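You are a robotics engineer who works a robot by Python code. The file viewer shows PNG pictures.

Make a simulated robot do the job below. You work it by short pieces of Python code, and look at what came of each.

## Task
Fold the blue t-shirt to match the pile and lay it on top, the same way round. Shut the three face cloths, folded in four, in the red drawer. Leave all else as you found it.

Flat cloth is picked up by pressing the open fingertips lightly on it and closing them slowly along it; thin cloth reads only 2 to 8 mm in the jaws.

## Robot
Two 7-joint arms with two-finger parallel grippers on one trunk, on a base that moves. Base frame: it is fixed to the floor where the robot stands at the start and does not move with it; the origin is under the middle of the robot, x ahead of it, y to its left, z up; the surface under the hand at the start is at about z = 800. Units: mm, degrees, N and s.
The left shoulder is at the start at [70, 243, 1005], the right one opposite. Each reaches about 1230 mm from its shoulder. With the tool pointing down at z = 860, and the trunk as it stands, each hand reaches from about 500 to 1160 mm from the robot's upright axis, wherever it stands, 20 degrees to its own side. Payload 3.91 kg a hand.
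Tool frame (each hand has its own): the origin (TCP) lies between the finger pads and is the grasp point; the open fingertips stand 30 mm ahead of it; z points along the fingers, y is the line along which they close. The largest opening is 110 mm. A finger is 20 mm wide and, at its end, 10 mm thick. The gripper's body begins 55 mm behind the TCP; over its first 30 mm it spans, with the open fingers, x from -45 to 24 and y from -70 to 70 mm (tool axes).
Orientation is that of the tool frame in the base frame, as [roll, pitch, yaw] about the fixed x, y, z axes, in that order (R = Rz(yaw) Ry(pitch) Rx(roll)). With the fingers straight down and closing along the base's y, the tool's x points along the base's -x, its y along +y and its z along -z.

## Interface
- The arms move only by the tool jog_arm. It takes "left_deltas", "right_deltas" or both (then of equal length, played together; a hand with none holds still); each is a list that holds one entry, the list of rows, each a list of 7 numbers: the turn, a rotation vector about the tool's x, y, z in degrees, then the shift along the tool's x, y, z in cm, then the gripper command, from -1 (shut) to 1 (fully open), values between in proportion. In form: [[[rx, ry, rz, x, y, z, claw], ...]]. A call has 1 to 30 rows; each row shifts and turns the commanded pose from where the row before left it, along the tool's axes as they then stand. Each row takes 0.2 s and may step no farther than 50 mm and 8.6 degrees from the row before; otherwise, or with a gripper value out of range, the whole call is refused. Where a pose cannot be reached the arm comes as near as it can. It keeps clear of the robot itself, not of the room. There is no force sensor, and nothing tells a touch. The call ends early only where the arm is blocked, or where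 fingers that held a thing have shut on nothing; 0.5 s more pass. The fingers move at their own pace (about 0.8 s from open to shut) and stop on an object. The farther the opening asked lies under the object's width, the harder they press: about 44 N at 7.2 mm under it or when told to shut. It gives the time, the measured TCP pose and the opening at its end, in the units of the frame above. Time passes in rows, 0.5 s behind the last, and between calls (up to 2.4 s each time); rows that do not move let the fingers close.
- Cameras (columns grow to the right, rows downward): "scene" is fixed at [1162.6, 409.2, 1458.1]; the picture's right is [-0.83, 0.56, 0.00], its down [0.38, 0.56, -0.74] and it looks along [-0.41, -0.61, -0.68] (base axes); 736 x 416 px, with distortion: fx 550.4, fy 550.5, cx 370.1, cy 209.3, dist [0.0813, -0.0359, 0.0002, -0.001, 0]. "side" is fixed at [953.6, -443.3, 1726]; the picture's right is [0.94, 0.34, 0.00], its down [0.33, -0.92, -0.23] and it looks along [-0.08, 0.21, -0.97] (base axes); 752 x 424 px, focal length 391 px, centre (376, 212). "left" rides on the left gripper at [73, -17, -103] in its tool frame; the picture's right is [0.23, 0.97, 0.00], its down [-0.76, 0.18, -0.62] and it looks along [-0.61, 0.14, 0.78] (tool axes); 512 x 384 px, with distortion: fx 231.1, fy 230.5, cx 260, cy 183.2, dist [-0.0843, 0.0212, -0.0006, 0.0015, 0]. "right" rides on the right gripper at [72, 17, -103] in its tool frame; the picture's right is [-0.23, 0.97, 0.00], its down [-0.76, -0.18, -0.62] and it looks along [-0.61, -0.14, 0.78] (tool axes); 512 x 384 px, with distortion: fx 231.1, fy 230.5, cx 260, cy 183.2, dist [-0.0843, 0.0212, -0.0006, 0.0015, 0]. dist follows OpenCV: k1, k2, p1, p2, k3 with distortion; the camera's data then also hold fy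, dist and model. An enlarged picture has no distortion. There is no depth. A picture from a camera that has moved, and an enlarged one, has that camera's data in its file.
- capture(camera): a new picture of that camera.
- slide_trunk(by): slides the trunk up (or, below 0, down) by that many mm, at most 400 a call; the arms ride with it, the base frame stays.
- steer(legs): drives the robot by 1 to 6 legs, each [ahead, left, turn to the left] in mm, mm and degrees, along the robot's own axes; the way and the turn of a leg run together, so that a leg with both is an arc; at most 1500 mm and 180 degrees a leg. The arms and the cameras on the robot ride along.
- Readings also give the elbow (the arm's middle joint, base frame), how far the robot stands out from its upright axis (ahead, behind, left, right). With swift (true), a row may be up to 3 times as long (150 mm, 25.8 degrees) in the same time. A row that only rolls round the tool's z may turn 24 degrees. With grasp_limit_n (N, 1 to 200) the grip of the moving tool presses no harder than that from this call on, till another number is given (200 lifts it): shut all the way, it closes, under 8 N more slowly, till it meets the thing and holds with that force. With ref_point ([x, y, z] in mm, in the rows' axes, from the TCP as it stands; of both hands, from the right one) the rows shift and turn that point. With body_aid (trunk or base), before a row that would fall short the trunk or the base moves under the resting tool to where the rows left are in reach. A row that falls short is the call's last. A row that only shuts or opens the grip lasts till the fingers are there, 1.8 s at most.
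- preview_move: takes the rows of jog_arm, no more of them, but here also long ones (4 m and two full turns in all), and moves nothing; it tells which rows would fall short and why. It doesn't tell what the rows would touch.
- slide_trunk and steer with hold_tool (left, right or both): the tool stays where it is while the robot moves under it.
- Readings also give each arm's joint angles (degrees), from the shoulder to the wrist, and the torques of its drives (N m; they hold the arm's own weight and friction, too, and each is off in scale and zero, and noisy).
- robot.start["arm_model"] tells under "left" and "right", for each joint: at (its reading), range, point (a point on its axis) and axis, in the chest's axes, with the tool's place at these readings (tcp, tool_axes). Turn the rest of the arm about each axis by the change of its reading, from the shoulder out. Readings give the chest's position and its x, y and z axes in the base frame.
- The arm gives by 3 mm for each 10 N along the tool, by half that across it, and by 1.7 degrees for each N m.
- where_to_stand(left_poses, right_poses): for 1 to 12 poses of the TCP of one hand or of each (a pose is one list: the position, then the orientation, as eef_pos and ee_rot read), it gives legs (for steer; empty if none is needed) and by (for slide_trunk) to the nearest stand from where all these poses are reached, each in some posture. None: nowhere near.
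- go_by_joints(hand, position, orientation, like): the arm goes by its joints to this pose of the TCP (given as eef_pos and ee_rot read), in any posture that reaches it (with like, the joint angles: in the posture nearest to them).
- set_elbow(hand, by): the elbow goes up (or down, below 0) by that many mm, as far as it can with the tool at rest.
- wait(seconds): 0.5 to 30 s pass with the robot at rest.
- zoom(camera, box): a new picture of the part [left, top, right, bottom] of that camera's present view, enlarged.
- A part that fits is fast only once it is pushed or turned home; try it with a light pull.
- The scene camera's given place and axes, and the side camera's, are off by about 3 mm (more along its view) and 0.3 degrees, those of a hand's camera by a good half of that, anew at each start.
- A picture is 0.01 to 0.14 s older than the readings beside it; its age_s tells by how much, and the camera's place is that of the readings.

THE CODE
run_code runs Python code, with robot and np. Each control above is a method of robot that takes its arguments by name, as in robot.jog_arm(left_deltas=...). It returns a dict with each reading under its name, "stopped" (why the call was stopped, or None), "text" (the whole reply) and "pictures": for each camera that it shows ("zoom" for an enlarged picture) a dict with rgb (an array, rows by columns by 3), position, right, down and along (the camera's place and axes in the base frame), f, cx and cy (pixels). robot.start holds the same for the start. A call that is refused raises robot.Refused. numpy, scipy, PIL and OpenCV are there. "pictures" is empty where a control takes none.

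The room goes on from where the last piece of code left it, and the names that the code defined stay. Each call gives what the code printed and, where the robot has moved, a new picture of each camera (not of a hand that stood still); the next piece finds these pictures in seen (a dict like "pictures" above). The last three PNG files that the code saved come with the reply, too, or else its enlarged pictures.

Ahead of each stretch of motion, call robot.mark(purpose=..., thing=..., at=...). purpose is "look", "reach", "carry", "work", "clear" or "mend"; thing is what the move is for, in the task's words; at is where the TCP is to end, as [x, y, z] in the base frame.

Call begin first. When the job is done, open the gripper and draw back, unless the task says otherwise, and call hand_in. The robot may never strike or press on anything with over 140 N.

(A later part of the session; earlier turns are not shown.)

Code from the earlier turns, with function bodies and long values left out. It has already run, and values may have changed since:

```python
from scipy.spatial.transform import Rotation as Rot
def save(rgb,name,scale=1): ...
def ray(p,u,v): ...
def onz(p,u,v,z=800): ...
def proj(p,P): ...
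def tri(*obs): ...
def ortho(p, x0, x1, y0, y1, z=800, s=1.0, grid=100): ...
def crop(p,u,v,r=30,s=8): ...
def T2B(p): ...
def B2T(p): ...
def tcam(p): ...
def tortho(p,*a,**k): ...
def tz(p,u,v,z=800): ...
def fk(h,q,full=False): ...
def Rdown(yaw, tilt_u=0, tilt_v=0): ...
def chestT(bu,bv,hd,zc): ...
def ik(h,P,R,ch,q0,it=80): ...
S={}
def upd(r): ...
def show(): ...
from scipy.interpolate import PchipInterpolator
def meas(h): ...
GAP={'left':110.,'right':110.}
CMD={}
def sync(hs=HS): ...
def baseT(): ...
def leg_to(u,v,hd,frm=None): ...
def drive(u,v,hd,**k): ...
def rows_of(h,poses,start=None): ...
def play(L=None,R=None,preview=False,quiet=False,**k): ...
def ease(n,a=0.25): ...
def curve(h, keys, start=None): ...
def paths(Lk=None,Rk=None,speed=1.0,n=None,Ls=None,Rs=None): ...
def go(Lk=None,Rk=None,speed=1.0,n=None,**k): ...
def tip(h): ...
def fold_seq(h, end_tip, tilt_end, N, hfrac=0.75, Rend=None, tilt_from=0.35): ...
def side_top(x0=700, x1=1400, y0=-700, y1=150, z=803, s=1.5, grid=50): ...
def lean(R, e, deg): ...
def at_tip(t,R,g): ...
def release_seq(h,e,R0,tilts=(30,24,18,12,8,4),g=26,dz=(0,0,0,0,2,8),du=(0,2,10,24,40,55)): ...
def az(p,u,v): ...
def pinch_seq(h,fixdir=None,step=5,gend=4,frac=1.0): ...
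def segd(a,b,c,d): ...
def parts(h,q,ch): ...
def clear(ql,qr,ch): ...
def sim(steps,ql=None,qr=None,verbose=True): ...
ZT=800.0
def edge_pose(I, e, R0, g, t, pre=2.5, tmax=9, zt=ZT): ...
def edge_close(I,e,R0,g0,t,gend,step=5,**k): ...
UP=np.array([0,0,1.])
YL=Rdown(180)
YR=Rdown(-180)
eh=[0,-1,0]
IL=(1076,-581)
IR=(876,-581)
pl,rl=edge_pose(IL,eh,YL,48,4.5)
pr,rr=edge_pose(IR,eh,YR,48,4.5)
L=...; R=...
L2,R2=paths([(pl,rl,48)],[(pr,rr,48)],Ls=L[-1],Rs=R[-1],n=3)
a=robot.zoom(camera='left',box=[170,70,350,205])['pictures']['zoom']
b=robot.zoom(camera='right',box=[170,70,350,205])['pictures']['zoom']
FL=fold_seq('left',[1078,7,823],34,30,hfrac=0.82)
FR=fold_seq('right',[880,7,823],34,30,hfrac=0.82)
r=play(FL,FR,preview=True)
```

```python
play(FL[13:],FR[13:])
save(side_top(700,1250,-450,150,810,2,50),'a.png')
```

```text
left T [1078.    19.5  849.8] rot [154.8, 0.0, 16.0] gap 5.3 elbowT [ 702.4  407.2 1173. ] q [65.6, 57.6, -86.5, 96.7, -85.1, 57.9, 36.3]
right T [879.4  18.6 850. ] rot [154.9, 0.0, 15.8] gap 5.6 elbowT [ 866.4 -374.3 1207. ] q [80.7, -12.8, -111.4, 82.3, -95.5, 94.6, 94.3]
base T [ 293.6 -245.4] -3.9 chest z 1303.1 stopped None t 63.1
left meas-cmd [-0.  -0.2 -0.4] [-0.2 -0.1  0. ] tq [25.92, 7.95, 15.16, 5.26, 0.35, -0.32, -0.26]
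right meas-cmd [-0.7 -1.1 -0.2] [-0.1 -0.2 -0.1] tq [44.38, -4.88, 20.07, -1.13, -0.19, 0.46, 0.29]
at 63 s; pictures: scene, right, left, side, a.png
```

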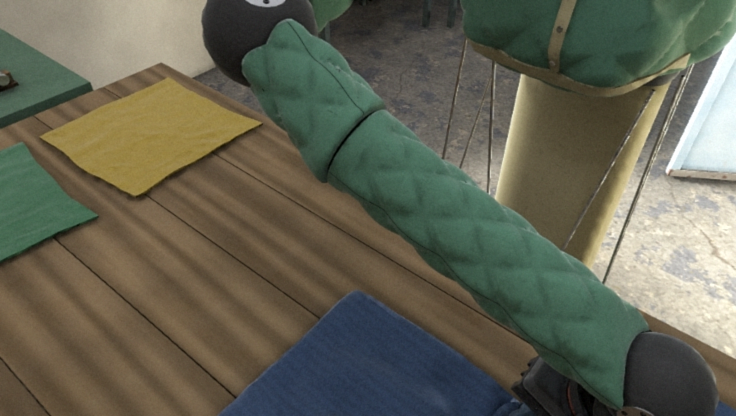

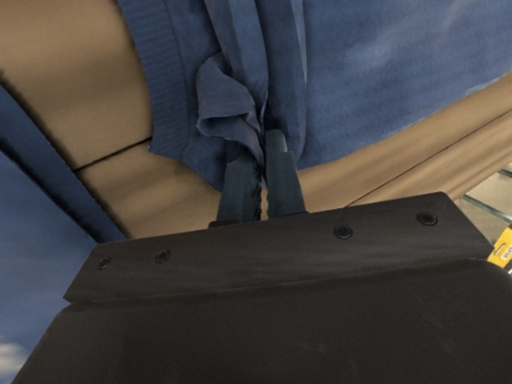

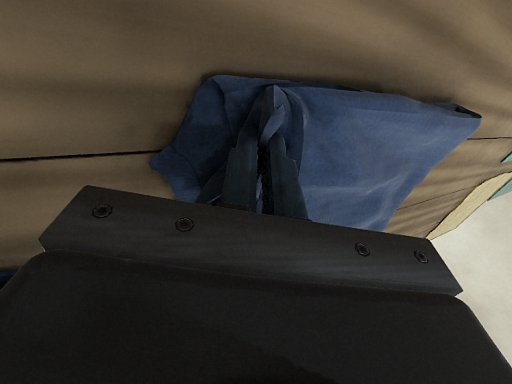

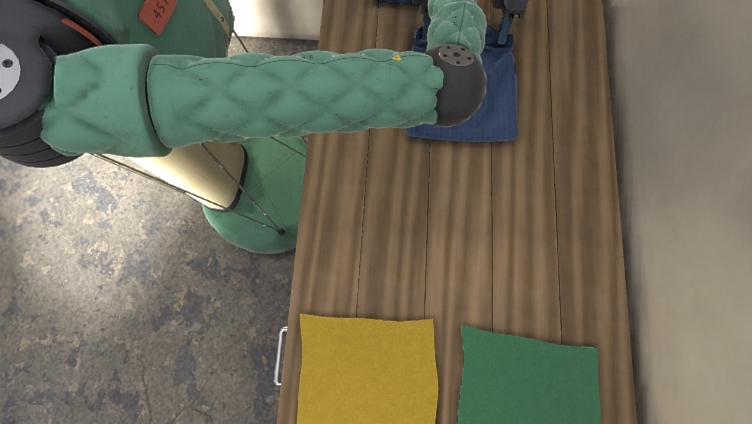

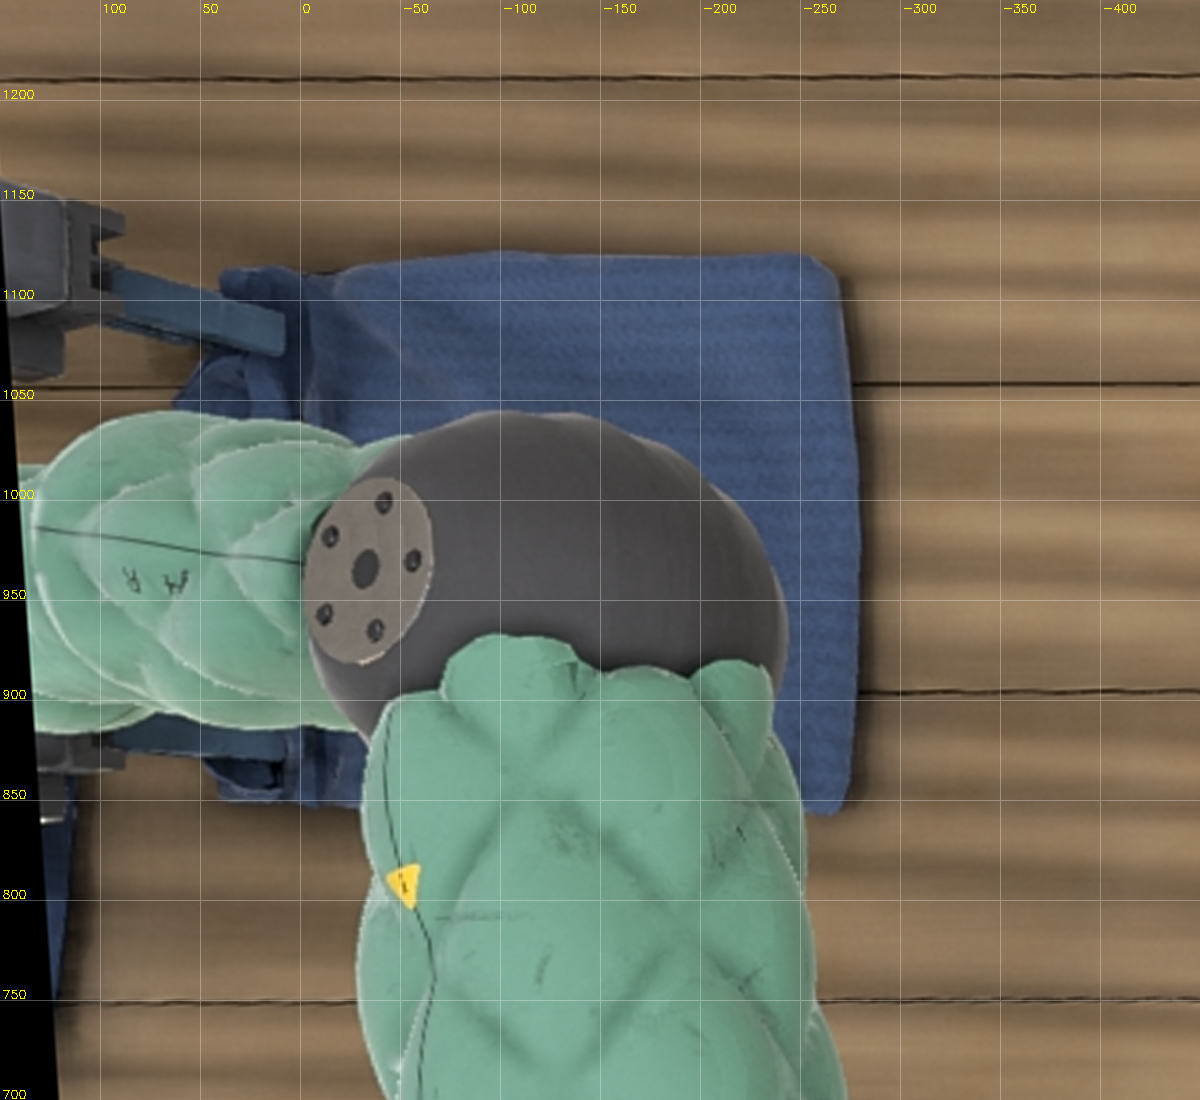

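```python
robot.mark(purpose='clear',thing='the hem of the blue t-shirt',at=T2B([872,45,885]).tolist())
kw=dict(tilts=(22,17,12,6,0,-3),g=30,dz=(0,-1,-3,-5,-5,0),du=(0,2,10,24,42,56))
L=release_seq('left',[0,1,0],YL,**kw);R=release_seq('right',[0,1,0],YR,**kw)
L2,R2=paths([([1086,45,890],lean(YL,[0,1,0],5),62)],[([874,45,890],lean(YR,[0,1,0],5),62)],Ls=L[-1],Rs=R[-1],n=4)
play(L+L2,R+R2)
save(side_top(800,1180,-320,120,810,2,20),'a.png')
save(np.hstack([tortho(seen['left'],820,1160,-100,120,808,2.5,20),tortho(seen['right'],820,1160,-100,120,808,2.5,20)]),'b.png')
```

```text
left T [1085.8   44.3  889.5] rot [174.9, 0.0, 16.0] gap 62.3 elbowT [ 727.5  396.7 1210. ] q [73.8, 56.0, -91.6, 99.3, -98.7, 72.7, 47.9]
right T [873.7  43.6 889.9] rot [175.0, 0.1, 15.9] gap 61.7 elbowT [ 876.4 -430.2 1206. ] q [80.4, -6.6, -104.5, 90.8, -100.0, 81.8, 96.0]
base T [ 293.6 -245.4] -3.9 chest z 1303.5 stopped None t 65.7
left meas-cmd [-0.2 -0.7 -0.5] [-0.1  0.   0. ] tq [27.29, 4.61, 16.27, 3.24, 0.18, -0.09, -0.41]
right meas-cmd [-0.3 -1.4 -0.1] [ 0.   0.1 -0.1] tq [45.11, -4.17, 20.6, 0.07, -0.23, 0.13, 0.22]
at 66 s; pictures: scene, right, left, side, a.png, b.png
```

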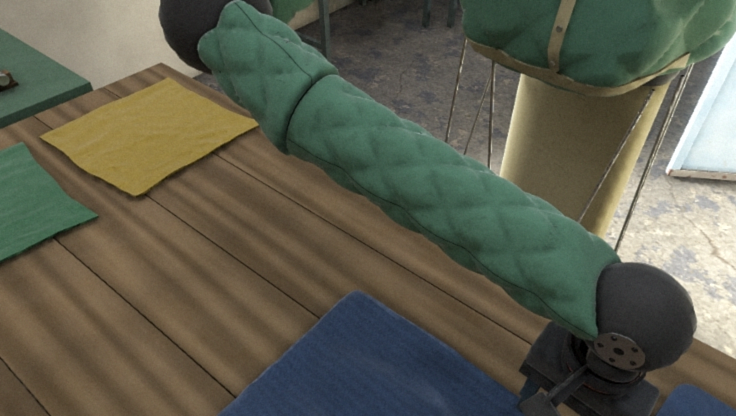

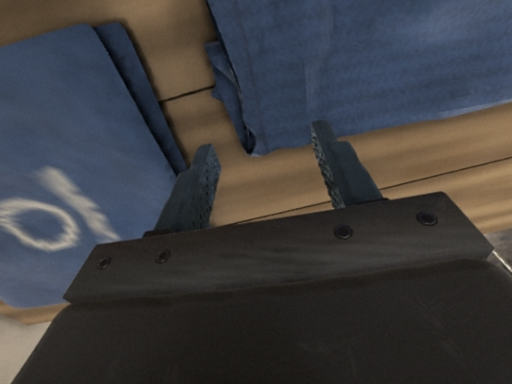

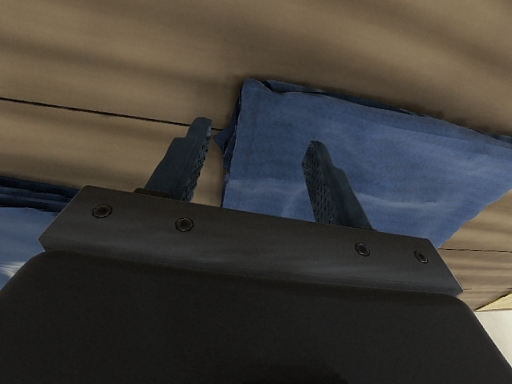

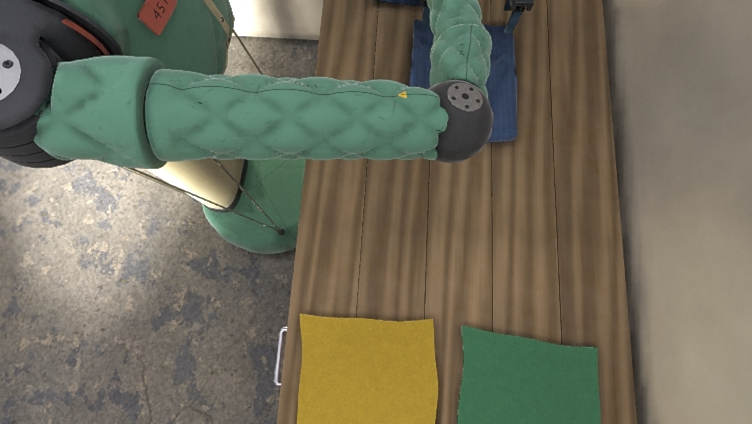

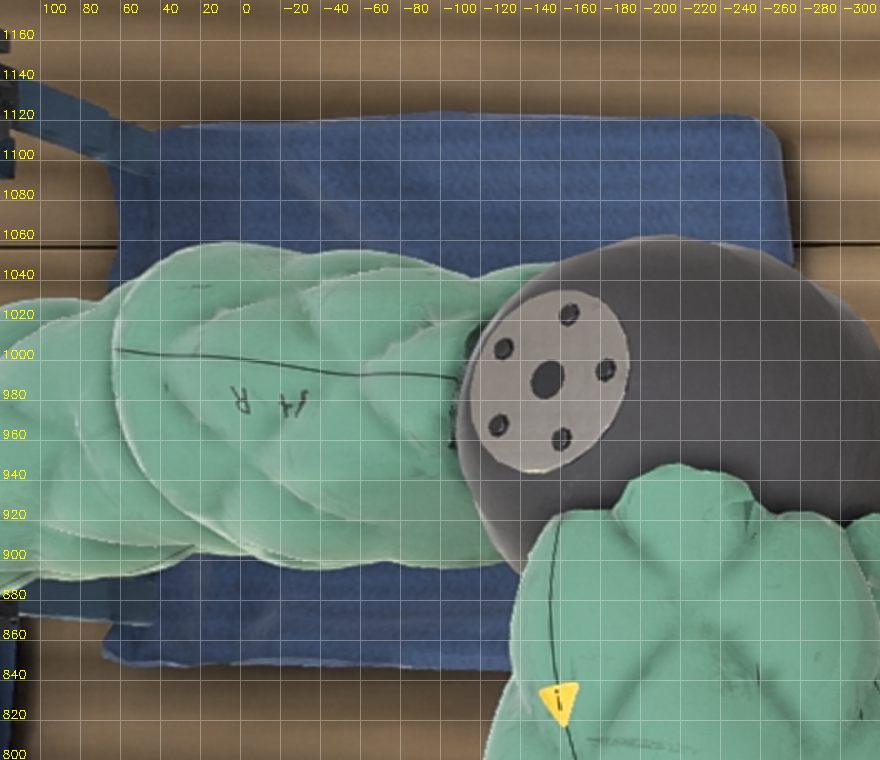

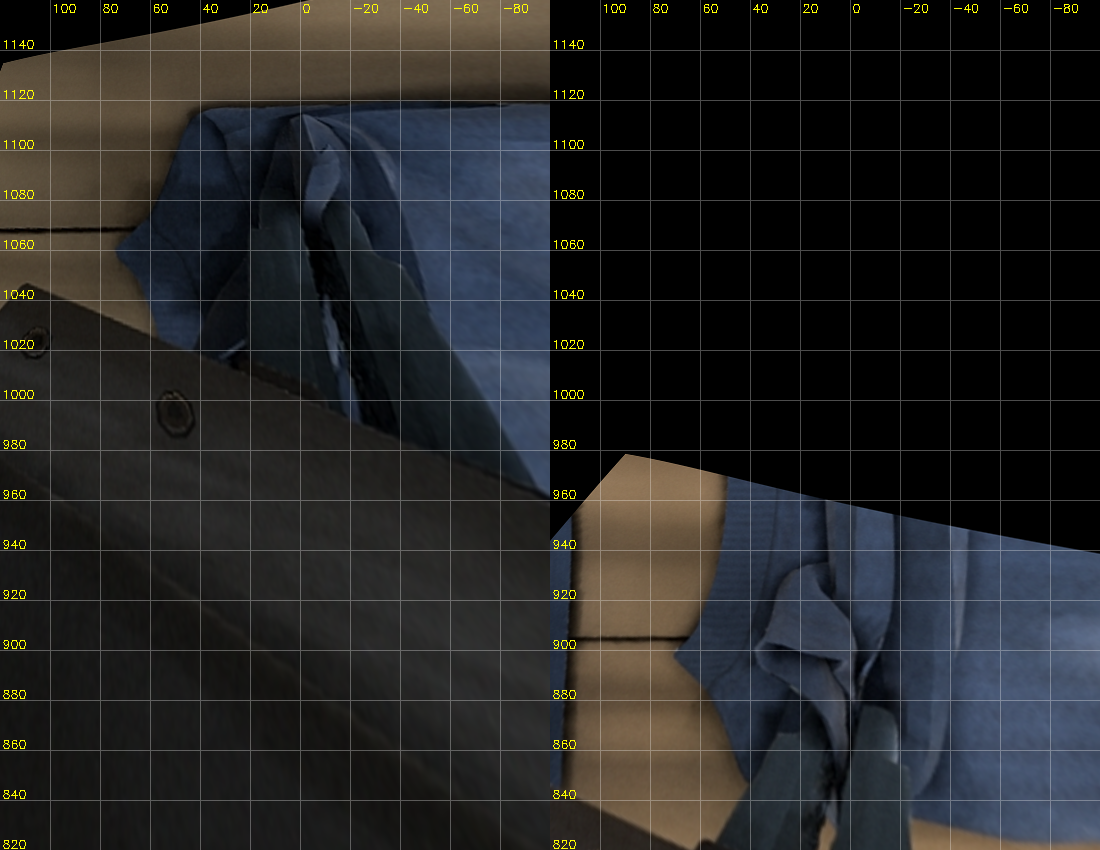

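```python
save(np.hstack([tortho(seen['left'],820,1160,-100,140,812,2.5,20),tortho(seen['right'],820,1160,-100,140,812,2.5,20)]),'b.png')
def pair(c,ang,z,sep=220,skew=12,tilt=0):
    # two hands holding the open end: c centre of the fingertips, ang = turn since the pick-up; tilt>0: tips lean to the packet's first outer side
    Rz=Rot.from_euler('z',ang,degrees=True).as_matrix();d=Rz@[1,0,0];e=Rz@[0,1,0]
    out=[]
    for s,y in ((1,180-skew),(-1,-180+skew)):
        R=lean(Rdown(y+ang),e,-tilt);t=np.array([c[0],c[1],z])+s*d*sep/2
        out.append((t-30*R[:,2],R))
    return out
st0=(293.6,-245.4,-3.9,1303)
for st1 in ((300,-330,45,1303),(300,-350,55,1303),(300,-380,65,1303)):
    print(st1)
    dh=st1[2]-st0[2];Rb=Rot.from_euler('z',dh,degrees=True).as_matrix()[:2,:2]
    c0=np.array([960,-330.]);c1=Rb@(c0-st0[:2])+st1[:2];print('rides to',c1)
    a0=75
    sim([('pick',st0,*pair((982,0),0,808,tilt=-12)),('lift',st0,*pair((982,-200),10,1060)),('t',st0,*pair((970,-280),40,1140)),('t2',st0,*pair(c0,a0,1150)),
     ('ride',st1,*pair(c1,a0+dh,1150)),('t3',st1,*pair((832,90),160,1150)),('start',st1,*pair((832,100),180,1115)),('half',st1,*pair((832,250),180,980)),('end',st1,*pair((832,381),180,856,tilt=15)),('sweep',st1,*pair((832,445),180,856))])
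```

```text
(300, -330, 45, 1303)
rides to [801.8 116.6]
pick     errs 0 0 clear 70 L [ 69.  52. -91.  94. -95.  65.  32.] [ 743.  371. 1174.] R [  79.   -7. -110.   87. -100.   83.   82.] [ 873. -427. 1190.]
lift     errs 0 0 clear 70 L [ 87.  37. -88.  99. -92.  90.  64.] [ 850.  258. 1280.] R [ 94.  24. -97. 119. -89.  83.  68.] [ 840. -715. 1338.]
t        errs 0 0 clear 70 L [ 91.  36. -85. 103. -88.  95.  99.] [ 856.  248. 1315.] R [ 99.  39. -93. 123. -83.  88.  28.] [ 762. -836. 1373.]
t2       errs 0 0 clear 70 L [ 92.  37. -85. 111. -86.  95. 141.] [ 852.  256. 1323.] R [ 98.  47. -92. 119. -83.  91. -18.] [ 715. -888. 1361.]
ride     errs 0 0 clear 70 L [ 92.  37. -85. 111. -86.  95. 141.] [ 289.  420. 1323.] R [ 98.  47. -92. 119. -83.  91. -18.] [1061. -435. 1361.]
t3       errs 1 0 clear 70 L [ 138.   17. -138.  118.  -53.   50.  170.] [ 348.  250. 1672.] R [ 97.  47. -91. 110. -84.  92. -63.] [1062. -432. 1352.]
start    errs 79 0 clear 52 L [ 147.   -0. -145.  121.  -29.   33.  170.] [ 422.  100. 1740.] R [ 94.  42. -92. 105. -87.  90. -84.] [1059. -387. 1335.]
half     errs 155 0 clear 41 L [ 129.   12. -145.  111.  -53.   33.  170.] [ 422.  260. 1617.] R [ 86.  26. -96.  84. -93.  82. -89.] [1019. -240. 1268.]
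end      errs 0 0 clear 70 L [ 106.   27. -145.   87.  -46.   48.  152.] [ 357.  391. 1408.] R [  79.   -2. -100.   36.  -90.   90. -108.] [ 854.  -38. 1195.]
sweep    errs 0 0 clear 70 L [ 106.   27. -145.   86.  -66.   46.  165.] [ 355.  391. 1412.] R [  78.   -3.  -97.   34.  -91.   77. -109.] [ 845.  -32. 1191.]
(300, -350, 55, 1303)
rides to [716.7 176.9]
pick     errs 0 0 clear 70 L [ 69.  52. -91.  94. -95.  65.  32.] [ 743.  371. 1174.] R [  79.   -7. -110.   87. -100.   83.   82.] [ 873. -427. 1190.]
lift     errs 0 0 clear 70 L [ 87.  37. -88.  99. -92.  90.  64.] [ 850.  258. 1280.] R [ 94.  24. -97. 119. -89.  83.  68.] [ 840. -715. 1338.]
t        errs 0 0 clear 70 L [ 91.  36. -85. 103. -88.  95.  99.] [ 856.  248. 1315.] R [ 99.  39. -93. 123. -83.  88.  28.] [ 762. -836. 1373.]
t2       errs 0 0 clear 70 L [ 92.  37. -85. 111. -86.  95. 141.] [ 852.  256. 1323.] R [ 98.  47. -92. 119. -83.  91. -18.] [ 715. -888. 1361.]
ride     errs 0 0 clear 70 L [ 92.  37. -85. 111. -86.  95. 141.] [ 159.  387. 1323.] R [ 98.  47. -92. 119. -83.  91. -18.] [1067. -321. 1361.]
t3       errs 7 0 clear 70 L [ 125.   15. -122.  111.  -62.   62.  170.] [ 305.  274. 1593.] R [ 98.  58. -92. 114. -84.  92. -61.] [1080. -426. 1345.]
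start    errs 0 0 clear 70 L [ 143.   -5. -144.  113.  -30.   37.  170.] [ 395.   93. 1714.] R [ 95.  53. -93. 109. -87.  90. -82.] [1079. -382. 1332.]
half     errs 39 0 clear 48 L [ 123.    5. -145.  102.  -51.   39.  170.] [ 389.  245. 1575.] R [ 86.  37. -96.  88. -92.  82. -86.] [1044. -235. 1273.]
end      errs 0 0 clear 70 L [ 102.   15. -141.   77.  -43.   53.  147.] [ 345.  342. 1383.] R [  80.   12. -100.   46.  -89.   89. -102.] [ 903.  -43. 1203.]
sweep    errs 0 0 clear 70 L [ 104.   13. -145.   76.  -56.   47.  155.] [ 360.  332. 1403.] R [  79.   11.  -97.   44.  -91.   76. -103.] [ 897.  -39. 1198.]
(300, -380, 65, 1303)
rides to [618.8 211.3]
pick     errs 0 0 clear 70 L [ 69.  52. -91.  94. -95.  65.  32.] [ 743.  371. 1174.] R [  79.   -7. -110.   87. -100.   83.   82.] [ 873. -427. 1190.]
lift     errs 0 0 clear 70 L [ 87.  37. -88.  99. -92.  90.  64.] [ 850.  258. 1280.] R [ 94.  24. -97. 119. -89.  83.  68.] [ 840. -715. 1338.]
t        errs 0 0 clear 70 L [ 91.  36. -85. 103. -88.  95.  99.] [ 856.  248. 1315.] R [ 99.  39. -93. 123. -83.  88.  28.] [ 762. -836. 1373.]
t2       errs 0 0 clear 70 L [ 92.  37. -85. 111. -86.  95. 141.] [ 852.  256. 1323.] R [ 98.  47. -92. 119. -83.  91. -18.] [ 715. -888. 1361.]
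ride     errs 0 0 clear 70 L [ 92.  37. -85. 111. -86.  95. 141.] [  33.  322. 1323.] R [ 98.  47. -92. 119. -83.  91. -18.] [1051. -218. 1361.]
t3       errs 12 0 clear 69 L [ 99.  13. -93. 103. -81.  87. 170.] [ 259.  300. 1388.] R [ 98.  69. -92. 116. -85.  93. -60.] [1092. -422. 1336.]
start    errs 0 0 clear 70 L [ 137.   -7. -136.  106.  -36.   43.  170.] [ 357.   91. 1677.] R [ 95.  64. -93. 111. -87.  91. -80.] [1091. -378. 1328.]
half     errs 0 0 clear 70 L [ 121.   -5. -145.   92.  -43.   42.  162.] [ 375.  187. 1555.] R [ 87.  48. -97.  91. -92.  81. -84.] [1058. -230. 1280.]
end      errs 0 0 clear 70 L [  98.    2. -140.   63.  -37.   59.  139.] [ 347.  271. 1355.] R [  80.   24. -100.   51.  -87.   88.  -99.] [ 928.  -42. 1211.]
sweep    errs 0 0 clear 70 L [ 100.   -1. -145.   63.  -47.   51.  145.] [ 363.  261. 1372.] R [  79.   23.  -97.   49.  -90.   75. -100.] [ 923.  -38. 1206.]
at 66 s; pictures: b.png
```

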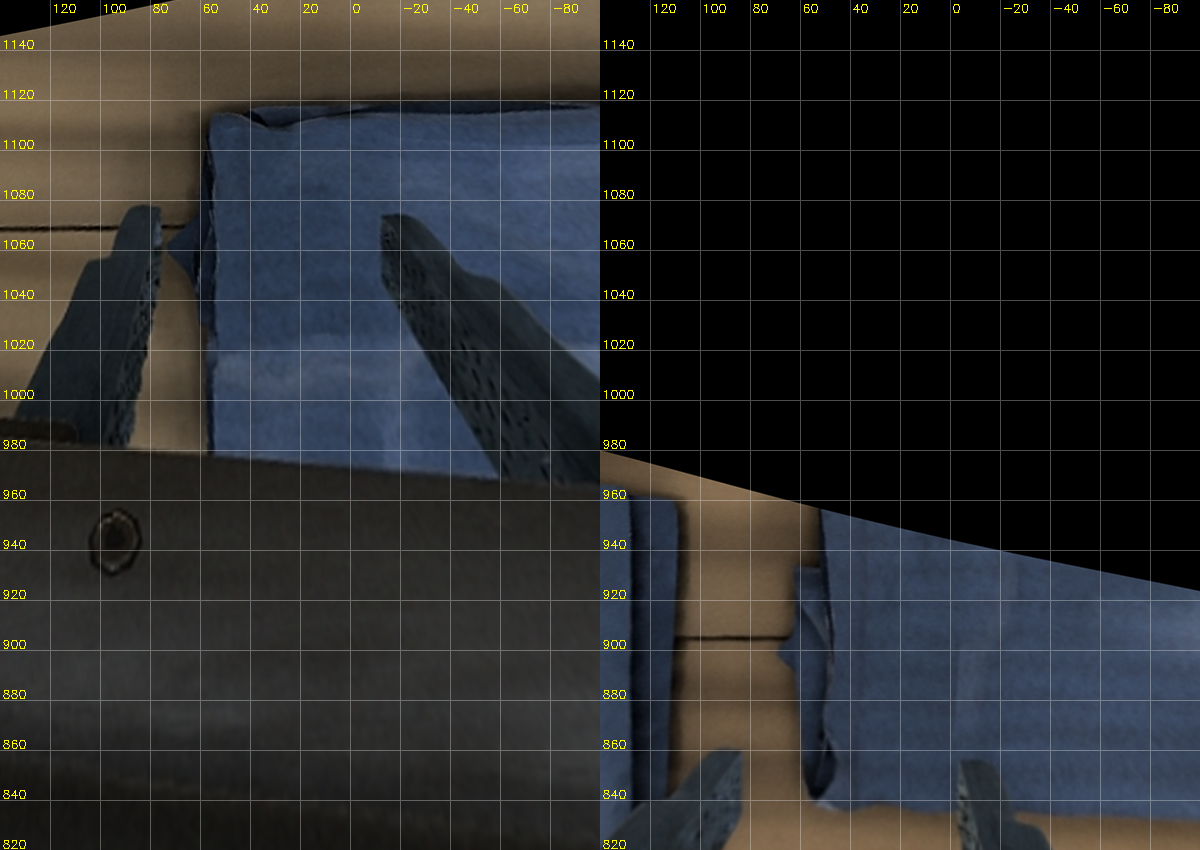

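```python
def play(L=None,R=None,preview=False,quiet=False,**k):
    seq={h:x for h,x in (('left',L),('right',R)) if x}
    n=max(len(x) for x in seq.values())
    for h in seq: seq[h]=list(seq[h])+[seq[h][-1]]*(n-len(seq[h]))
    rows={h:rows_of(h,seq[h]) for h in seq}
    for h in rows:
        for w in rows[h]:
            a=np.array(w)
            if np.abs(a[[0,1,3,4,5]]).max()<1e-6:
                for i in (0,1,3,4,5): w[i]=0.0
                assert abs(a[2])<=24 or k.get('swift')
            elif not k.get('swift'): assert np.linalg.norm(a[3:6])<=5 and np.linalg.norm(a[:3])<=8.6,(h,a)
    if preview:
        assert n<=30,n
        r=robot.preview_move(**{h+'_deltas':[rows[h]] for h in rows});print(n,'rows:',r['text']);return r
    for i in range(0,n,30):
        r=upd(robot.jog_arm(**{h+'_deltas':[rows[h][i:i+30]] for h in rows},**k))
        j=min(i+30,n)-1
        for h in seq: CMD[h]=(np.array(seq[h][j][0],float),seq[h][j][1]);GAP[h]=seq[h][j][2]
        if r['stopped']:
            print('STOPPED',r['stopped']);sync(seq.keys());break
    if not quiet:
        show()
        for h in seq: 
            m=meas(h);print(h,'meas-cmd',m[0]-CMD[h][0],np.degrees(Rot.from_matrix(m[1]@CMD[h][1].T).as_rotvec()),'tq',S[h+'_joint torques'])
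    return r
def safe(L=None,R=None,**k):
    r=play(L,R,preview=True)
    if 'every row is in reach' in r['text']: return play(L,R,**k)
def roll_seq(h,deg,g=None,start=None):
    P,R=start[:2] if start else CMD[h];n=int(np.ceil(abs(deg)/23));g=GAP[h] if g is None else g
    return [(P,R@Rot.from_euler('z',deg*(i+1)/n,degrees=True).as_matrix(),g) for i in range(n)]
for st1 in ((300,-310,45,1303),(300,-330,52,1303)):
    def pair(c,ang,z,sep=227,tilt=0):
        Rz=Rot.from_euler('z',ang,degrees=True).as_matrix();d=Rz@[1,0,0];e=Rz@[0,1,0];out=[]
        for s,y in ((1,0),(-1,-180)):
            R=lean(Rdown(y+ang),e,-tilt);t=np.array([c[0],c[1],z])+s*d*sep/2;out.append((t-30*R[:,2],R))
        return out
    dh=st1[2]-st0[2];Rb=Rot.from_euler('z',dh,degrees=True).as_matrix()[:2,:2]
    c0=np.array([960,-330.]);c1=Rb@(c0-st0[:2])+st1[:2];print(st1,'rides to',c1);a0=90
    q=np.array(S['left_joint angles']);q[6]-=180
    sim([('pick',st0,*pair((982,0),0,808,tilt=-14)),('lift',st0,*pair((982,-200),10,1060)),('t',st0,*pair((970,-280),45,1140)),('t2',st0,*pair(c0,a0,1150)),
     ('ride',st1,*pair(c1,a0+dh,1150)),('start',st1,*pair((832,100),180,1115)),('half',st1,*pair((832,250),180,980)),('end',st1,*pair((832,381),180,856,tilt=15)),('sweep',st1,*pair((832,445),180,856))],ql=q)
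ev=[0,1,0];YL0=Rdown(0)
IL=(1095,-3);IR=(868,-3)
pl,rl=edge_pose(IL,ev,YL0,68,8.5,tmax=15);pr,rr=edge_pose(IR,ev,YR,68,8.5,tmax=15)
_,R1=paths(None,[([868,36,880],rr,68)],n=8)
L1=roll_seq('left',180,68)
L2,R2=paths([(pl+UP*30,rl,68),(pl+UP*12,rl,68)],[(pr+UP*30,rr,68),(pr+UP*12,rr,68)],Ls=L1[-1],Rs=R1[-1])
L3,R3=paths([(pl,rl,68)],[(pr,rr,68)],Ls=L2[-1],Rs=R2[-1],n=3)
print(len(L1),len(R1));r=play(L1+L2+L3,R1+R2+R3,preview=True)
```

```text
(300, -310, 45, 1303) rides to [801.8 136.6]
pick     errs 0 0 clear 27 L [  68.   52.  -90.   93.  -94.   64. -138.] [ 740.  373. 1171.] R [  79.   -8. -110.   87. -100.   85.   94.] [ 871. -419. 1187.]
lift     errs 0 0 clear 27 L [  87.   37.  -88.   99.  -93.   90. -105.] [ 851.  258. 1279.] R [ 94.  24. -96. 119. -90.  84.  81.] [ 840. -717. 1332.]
t        errs 0 0 clear 27 L [ 91.  37. -85. 104. -88.  95. -64.] [ 852.  257. 1314.] R [ 98.  40. -93. 123. -83.  89.  34.] [ 757. -843. 1367.]
t2       errs 0 0 clear 27 L [ 92.  39. -85. 115. -86.  95.  -9.] [ 845.  268. 1324.] R [ 97.  46. -91. 116. -84.  91. -24.] [ 721. -883. 1354.]
ride     errs 0 0 clear 27 L [ 92.  39. -85. 115. -86.  95.  -9.] [ 275.  443. 1324.] R [ 97.  46. -91. 116. -84.  91. -24.] [1061. -407. 1354.]
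start    errs 0 0 clear 27 L [ 91.  32. -88. 122. -87.  92.  45.] [ 340.  427. 1315.] R [ 94.  44. -92. 107. -87.  90. -72.] [1061. -387. 1332.]
half     errs 0 0 clear 27 L [ 83.  40. -93. 112. -98.  85.  27.] [ 259.  443. 1250.] R [ 86.  28. -95.  86. -93.  83. -76.] [1027. -240. 1266.]
end      errs 0 0 clear 27 L [ 74.  42. -92.  90. -87.  77.   1.] [ 232.  436. 1185.] R [  79.    1. -100.   42.  -90.   90.  -93.] [ 882.  -42. 1197.]
sweep    errs 0 0 clear 27 L [  77.   42.  -96.   89. -100.   76.    4.] [ 235.  440. 1206.] R [ 79.   1. -97.  41. -92.  77. -94.] [ 875.  -37. 1192.]
(300, -330, 52, 1303) rides to [743.7 174.4]
pick     errs 0 0 clear 27 L [  68.   52.  -90.   93.  -94.   64. -138.] [ 740.  373. 1171.] R [  79.   -8. -110.   87. -100.   85.   94.] [ 871. -419. 1187.]
lift     errs 0 0 clear 27 L [  87.   37.  -88.   99.  -93.   90. -105.] [ 851.  258. 1279.] R [ 94.  24. -96. 119. -90.  84.  81.] [ 840. -717. 1332.]
t        errs 0 0 clear 27 L [ 91.  37. -85. 104. -88.  95. -64.] [ 852.  257. 1314.] R [ 98.  40. -93. 123. -83.  89.  34.] [ 757. -843. 1367.]
t2       errs 0 0 clear 27 L [ 92.  39. -85. 115. -86.  95.  -9.] [ 845.  268. 1324.] R [ 97.  46. -91. 116. -84.  91. -24.] [ 721. -883. 1354.]
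ride     errs 0 0 clear 27 L [ 92.  39. -85. 115. -86.  95.  -9.] [ 184.  415. 1324.] R [ 97.  46. -91. 116. -84.  91. -24.] [1067. -334. 1354.]
start    errs 0 0 clear 27 L [ 91.  25. -88. 117. -88.  92.  40.] [ 312.  392. 1316.] R [ 94.  51. -92. 109. -87.  90. -71.] [1075. -384. 1330.]
half     errs 0 0 clear 27 L [ 84.  32. -93. 106. -97.  85.  22.] [ 245.  405. 1248.] R [ 86.  35. -95.  89. -93.  82. -74.] [1042. -236. 1269.]
end      errs 0 0 clear 27 L [ 75.  32. -92.  82. -86.  79.  -4.] [ 231.  395. 1176.] R [  80.   10. -100.   47.  -90.   90.  -90.] [ 906.  -43. 1201.]
sweep    errs 0 0 clear 27 L [ 78.  32. -96.  82. -99.  76.  -1.] [ 235.  399. 1199.] R [ 79.   9. -97.  45. -92.  76. -91.] [ 900.  -39. 1196.]
8 8
13 rows: every row is in reach
at 66 s; pictures: scene, side
```

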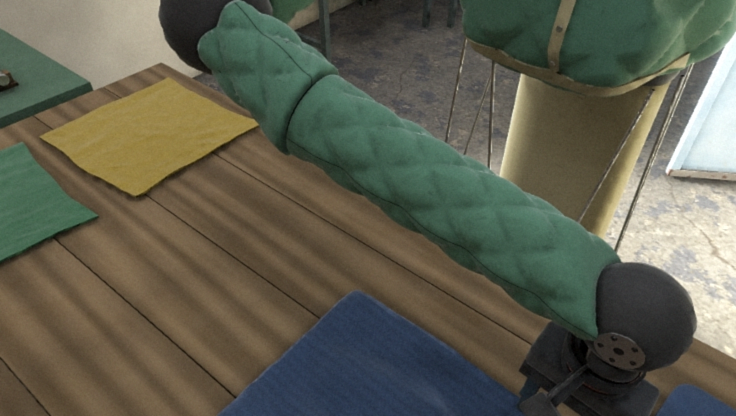

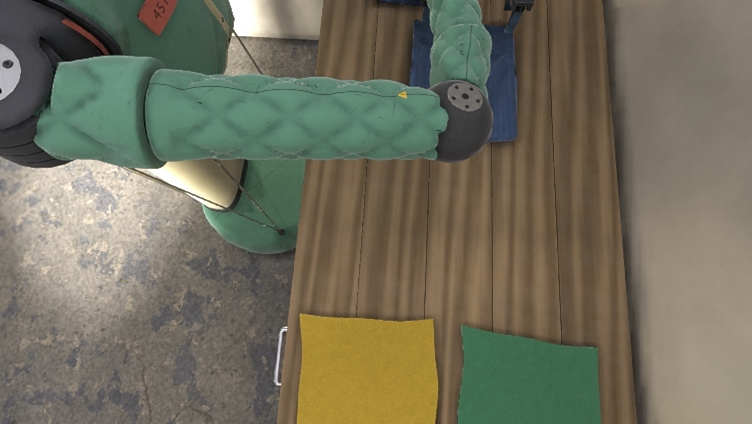

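```python
robot.mark(purpose='reach',thing='the folded blue t-shirt, open end',at=T2B(pr).tolist())
L2,R2=paths([(pl+UP*32,rl,68),(pl+UP*12,rl,68)],[(pr+UP*32,rr,68),(pr+UP*12,rr,68)],Ls=L1[-1],Rs=R1[-1],n=4)
L3,R3=paths([(pl,rl,68)],[(pr,rr,68)],Ls=L2[-1],Rs=R2[-1],n=3)
play(L1+L2+L3,R1+R2+R3)
print(pl,pr)
```

```text
left T [1094.9   33.2  834.7] rot [-173.5, 0.2, -164.1] gap 68.5 elbowT [ 748.   377.4 1206. ] q [74.8, 53.1, -98.4, 95.0, -97.4, 65.4, -133.2]
right T [867.3  32.4 835.2] rot [173.7, -0.2, 15.9] gap 67.6 elbowT [ 869.4 -429.3 1177. ] q [77.5, -6.8, -107.8, 89.2, -102.8, 80.1, 96.0]
base T [ 293.6 -245.4] -3.9 chest z 1303.3 stopped None t 69.2
left meas-cmd [-0.1 -0.9  2.6] [-0.2 -0.2 -0.1] tq [26.92, 4.2, 12.21, 2.21, 0.46, 0.17, -0.4]
right meas-cmd [-0.7 -1.7  3.1] [-0.  -0.2 -0.1] tq [41.74, -4.86, 16.46, -0.32, -0.12, 0.05, 0.16]
[1095.    34.1  832.1] [868.   34.1 832.1]
at 69 s; pictures: scene, right, left, side
```

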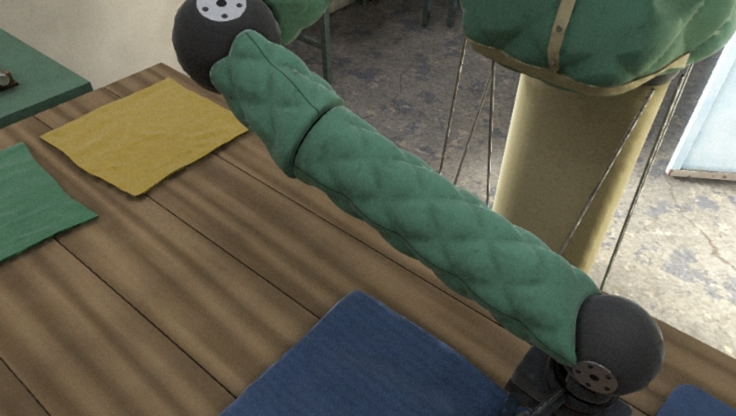

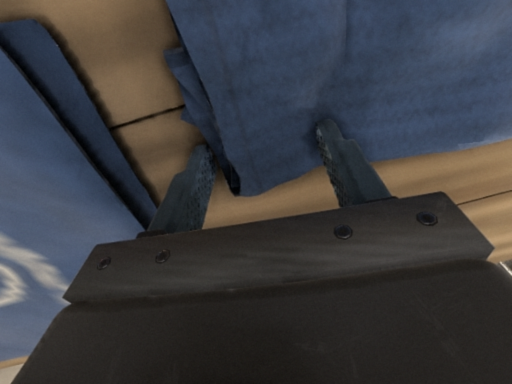

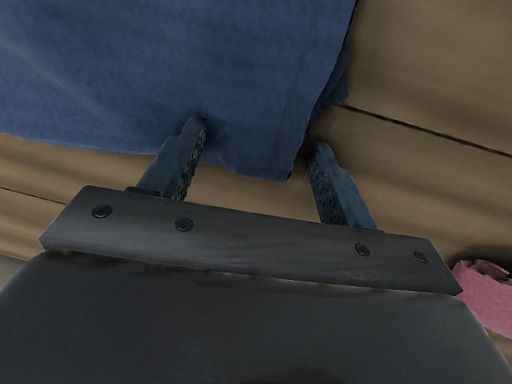

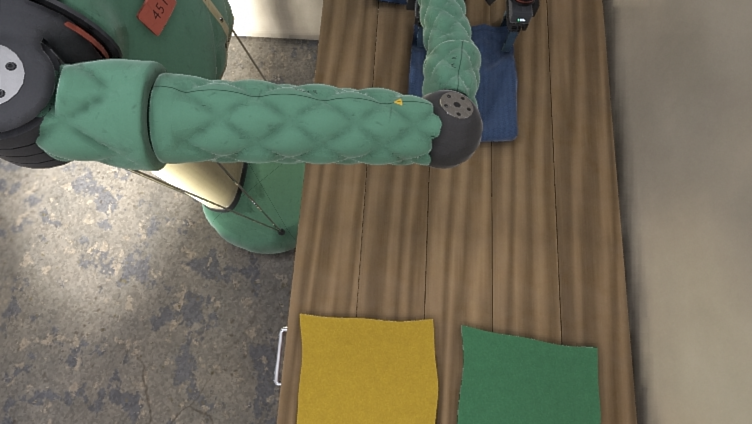

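```python
robot.mark(purpose='work',thing='pinch all layers of the folded blue t-shirt',at=T2B([868,10,836]).tolist())
safe(edge_close(IL,ev,YL0,68,8.8,12,tmax=15,pre=2.9),edge_close(IR,ev,YR,68,9.2,12,tmax=15,pre=3.3))
a=robot.zoom(camera='left',box=[150,30,390,210])['pictures']['zoom'];b=robot.zoom(camera='right',box=[130,30,370,210])['pictures']['zoom']
def bright(x,g=1.8): return np.clip(np.asarray(x,float)*g,0,255)
save(bright(np.hstack([a['rgb'],b['rgb']])),'a.png',1.3)
```

```text
11 rows: every row is in reach
left T [1095.9    9.8  835.7] rot [-164.8, 0.0, -164.2] gap 9.0 elbowT [ 742.2  379.1 1193. ] q [72.2, 53.3, -95.2, 94.5, -91.5, 60.7, -137.2]
right T [867.6  10.4 835.7] rot [164.9, -0.2, 15.9] gap 8.4 elbowT [ 870.7 -417.2 1190. ] q [79.0, -8.1, -109.9, 88.2, -100.0, 86.5, 96.2]
base T [ 293.6 -245.4] -3.9 chest z 1303.1 stopped None t 72.7
left meas-cmd [ 0.9 -0.7  2.4] [-0.2  0.  -0.2] tq [25.65, 4.35, 13.34, 1.38, 0.48, -0.15, -0.24]
right meas-cmd [-0.4 -0.2  2.4] [-0.1 -0.2 -0.1] tq [40.31, -4.27, 16.09, -0.4, 0.02, -0.05, 0.12]
at 73 s; pictures: scene, right, left, side, a.png
```

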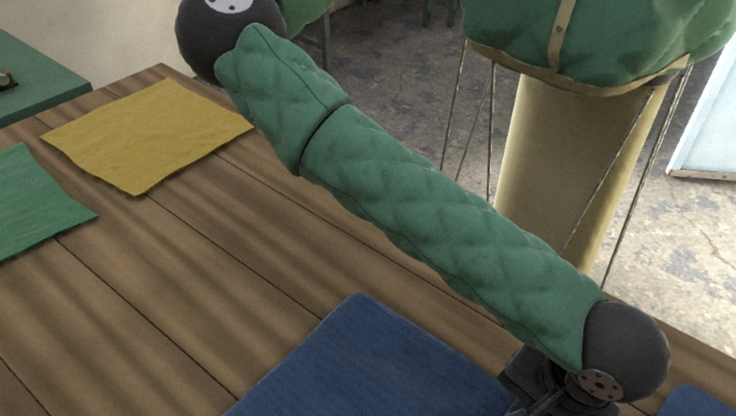

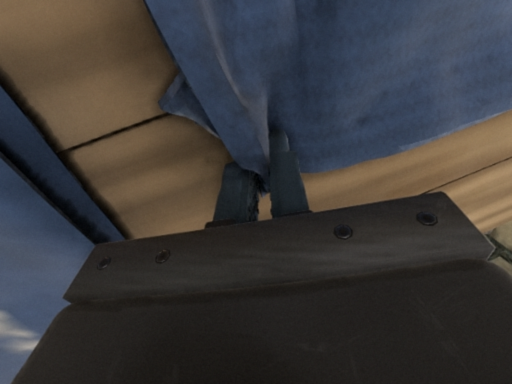

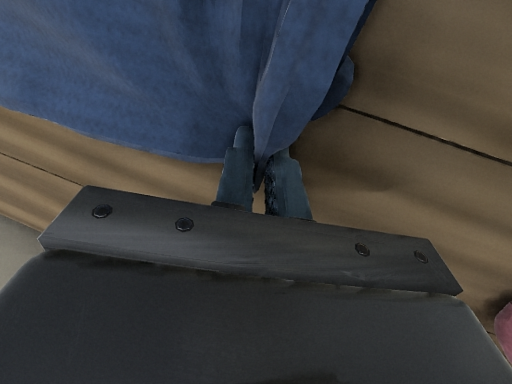

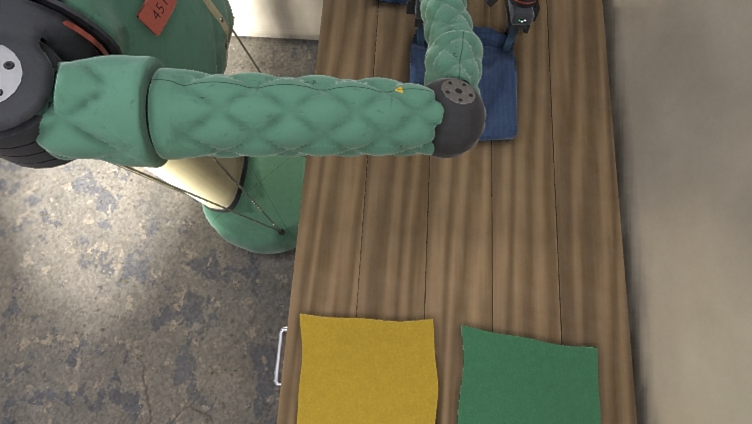

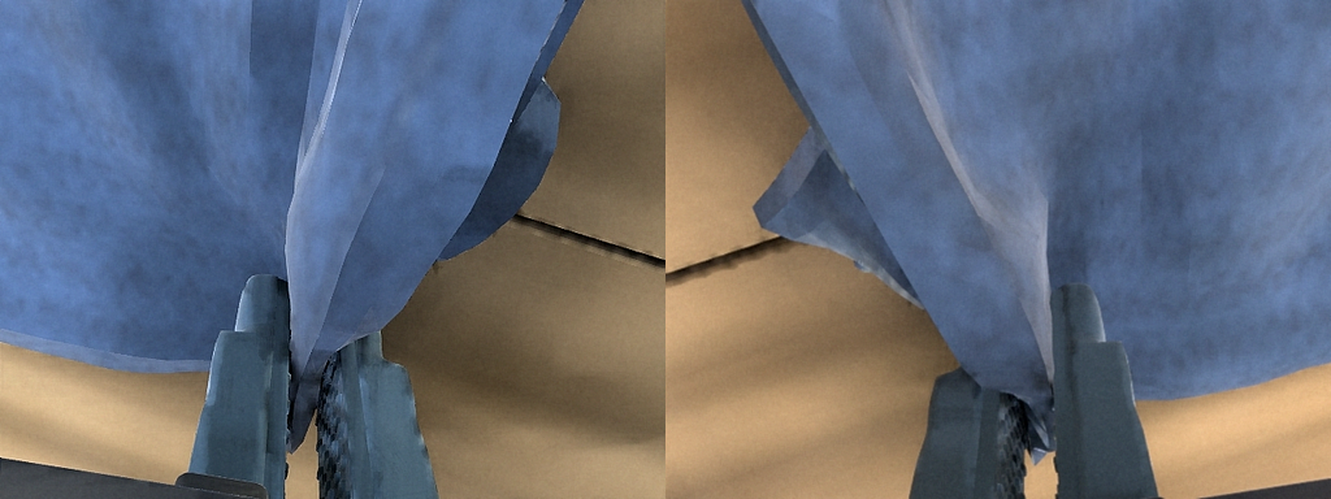

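```python
def pair_path(keys,speed=1.0,sep=227):
    # keys: rows (u, v, z, turn, tilt) of the held edge
    K=np.array(keys,float);d=[]
    for a,b in zip(K[:-1],K[1:]):
        d.append(max((np.linalg.norm(b[:3]-a[:3])+np.radians(abs(b[3]-a[3]))*sep/2)/45,np.hypot(b[3]-a[3],b[4]-a[4])/7.5,0.3))
    t=np.r_[0,np.cumsum(d)]/sum(d);N=int(np.ceil(sum(d)/speed))
    while True:
        X=PchipInterpolator(t,K)(np.clip(ease(N,min(0.3,3.5/N)),0,1))
        ps=[pair(x[:2],x[3],x[2],sep,x[4]) for x in X]
        L=[(p[0][0],p[0][1],0) for p in ps];R=[(p[1][0],p[1][1],0) for p in ps]
        p0=pair(K[0,:2],K[0,3],K[0,2],sep,K[0,4])
        a=np.array(rows_of('left',L,p0[0])+rows_of('right',R,p0[1]))
        if np.linalg.norm(a[:,3:6],axis=1).max()<4.8*min(1,speed*1.3) and np.linalg.norm(a[:,:3],axis=1).max()<8.3: return L,R
        N+=1
tl,tr_=tip('left'),tip('right');print(tl,tr_)
k0=[981.5,(tl[1]+tr_[1])/2,(tl[2]+tr_[2])/2,0,-15]
k1=[981.5,-55,915,0,-10]
robot.mark(purpose='carry',thing='the folded blue t-shirt to the pile',at=T2B([942,381,880]).tolist())
safe(*pair_path([k0,[981.5,-10,850,0,-14],k1],speed=0.5))
```

```text
[1095.     2.8  804.3] [868.    2.8 804.3]
6 rows: every row is in reach
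left T [1095.   -51.8  945.1] rot [-169.9, 0.0, -163.9] gap 8.7 elbowT [ 772.9  358.9 1239. ] q [80.5, 50.5, -94.6, 100.7, -92.8, 71.0, -126.2]
right T [867.3 -51.9 944.3] rot [170.0, 0.0, 16.0] gap 8.1 elbowT [ 885.8 -509.9 1250. ] q [85.3, 1.7, -103.5, 102.2, -96.9, 87.5, 97.9]
base T [ 293.7 -245.5] -3.9 chest z 1302.2 stopped None t 75.2
left meas-cmd [ 0.  -2.   0.6] [-0.1 -0.   0.1] tq [30.44, 1.02, 17.71, 1.86, 0.29, -0.42, -0.34]
right meas-cmd [-0.7 -2.1 -0.2] [ 0. -0. -0.] tq [45.44, -2.07, 20.98, -0.64, -0.12, 0.11, 0.24]
at 76 s; pictures: scene, right, left, side
```

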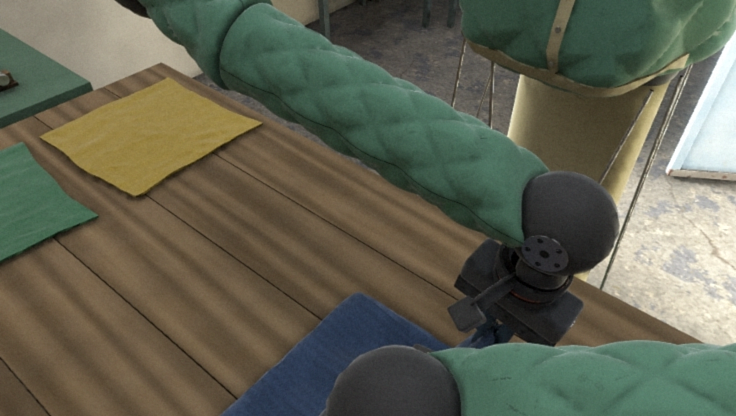

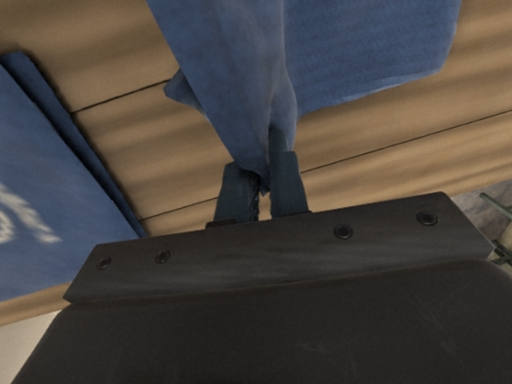

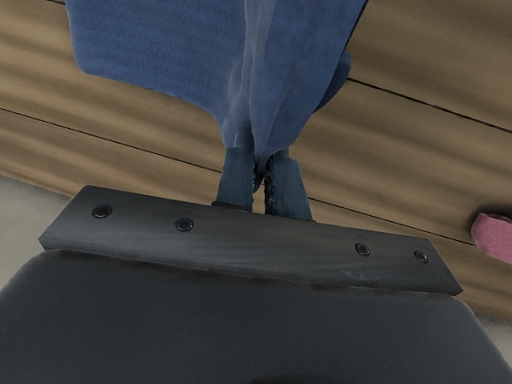

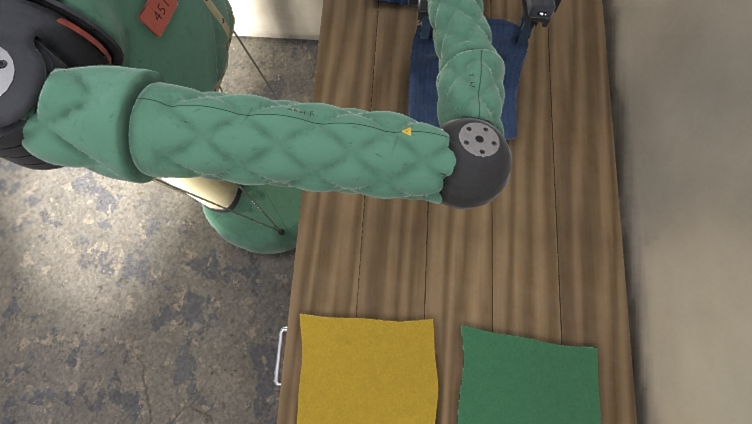

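```python
st1=(300,-335,53,1303)
k2=[949,-430,1140,122,0]
L,R=pair_path([k1,[981,-170,1050,2,-3],[975,-260,1130,30,0],k2],speed=0.85)
print(len(L))
q=sim([(str(i),st0,L[i][:2],R[i][:2]) for i in range(2,len(L),5)]+[('end',st0,L[-1][:2],R[-1][:2])])
safe(L,R)
```

```text
25
2        errs 0 0 clear 27 L [  84.   46.  -94.  100.  -92.   77. -122.] [ 804.  326. 1260.] R [  88.    8. -100.  107.  -94.   87.   96.] [ 883. -570. 1278.]
7        errs 0 0 clear 27 L [  93.   37.  -92.   99.  -88.   89. -100.] [ 854.  252. 1326.] R [ 95.  27. -93. 121. -87.  88.  76.] [ 827. -742. 1346.]
12       errs 0 0 clear 27 L [ 96.  36. -92. 104. -85.  91. -59.] [ 857.  244. 1346.] R [ 96.  44. -91. 123. -85.  90.  27.] [ 738. -867. 1347.]
17       errs 0 0 clear 27 L [ 97.  33. -92. 111. -84.  90. -16.] [ 865.  225. 1358.] R [ 95.  51. -90. 118. -85.  92. -20.] [ 686. -915. 1338.]
22       errs 0 0 clear 27 L [ 98.  28. -93. 117. -83.  88.  28.] [ 884.  178. 1373.] R [ 94.  51. -89. 110. -86.  93. -61.] [ 686. -915. 1333.]
end      errs 0 0 clear 27 L [ 99.  27. -93. 117. -83.  88.  36.] [ 887.  167. 1376.] R [ 94.  51. -89. 109. -86.  93. -67.] [ 691. -912. 1333.]
25 rows: every row is in reach
left T [ 888.8 -334.5 1170.5] rot [-179.8, -0.2, -42.0] gap 8.1 elbowT [ 884.8  168.7 1391. ] q [100.3, 26.9, -93.5, 118.9, -82.2, 86.5, 37.4]
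right T [1007.6 -526.6 1169.8] rot [179.8, 0.1, 137.9] gap 7.4 elbowT [ 684.3 -915.1 1331. ] q [94.1, 51.3, -88.0, 111.1, -86.4, 93.6, -65.9]
base T [ 293.7 -245.5] -3.9 chest z 1303.4 stopped None t 82.2
left meas-cmd [-0.  -0.7  0.5] [-0.1 -0.3  0. ] tq [29.52, -1.71, 16.5, -3.04, 0.28, -0.09, -0.26]
right meas-cmd [-1.6 -0.4 -0.2] [ 0.  -0.2 -0.1] tq [41.46, -1.05, 20.57, -4.31, -0.22, 0.01, 0.09]
at 82 s; pictures: scene, right, left, side
```

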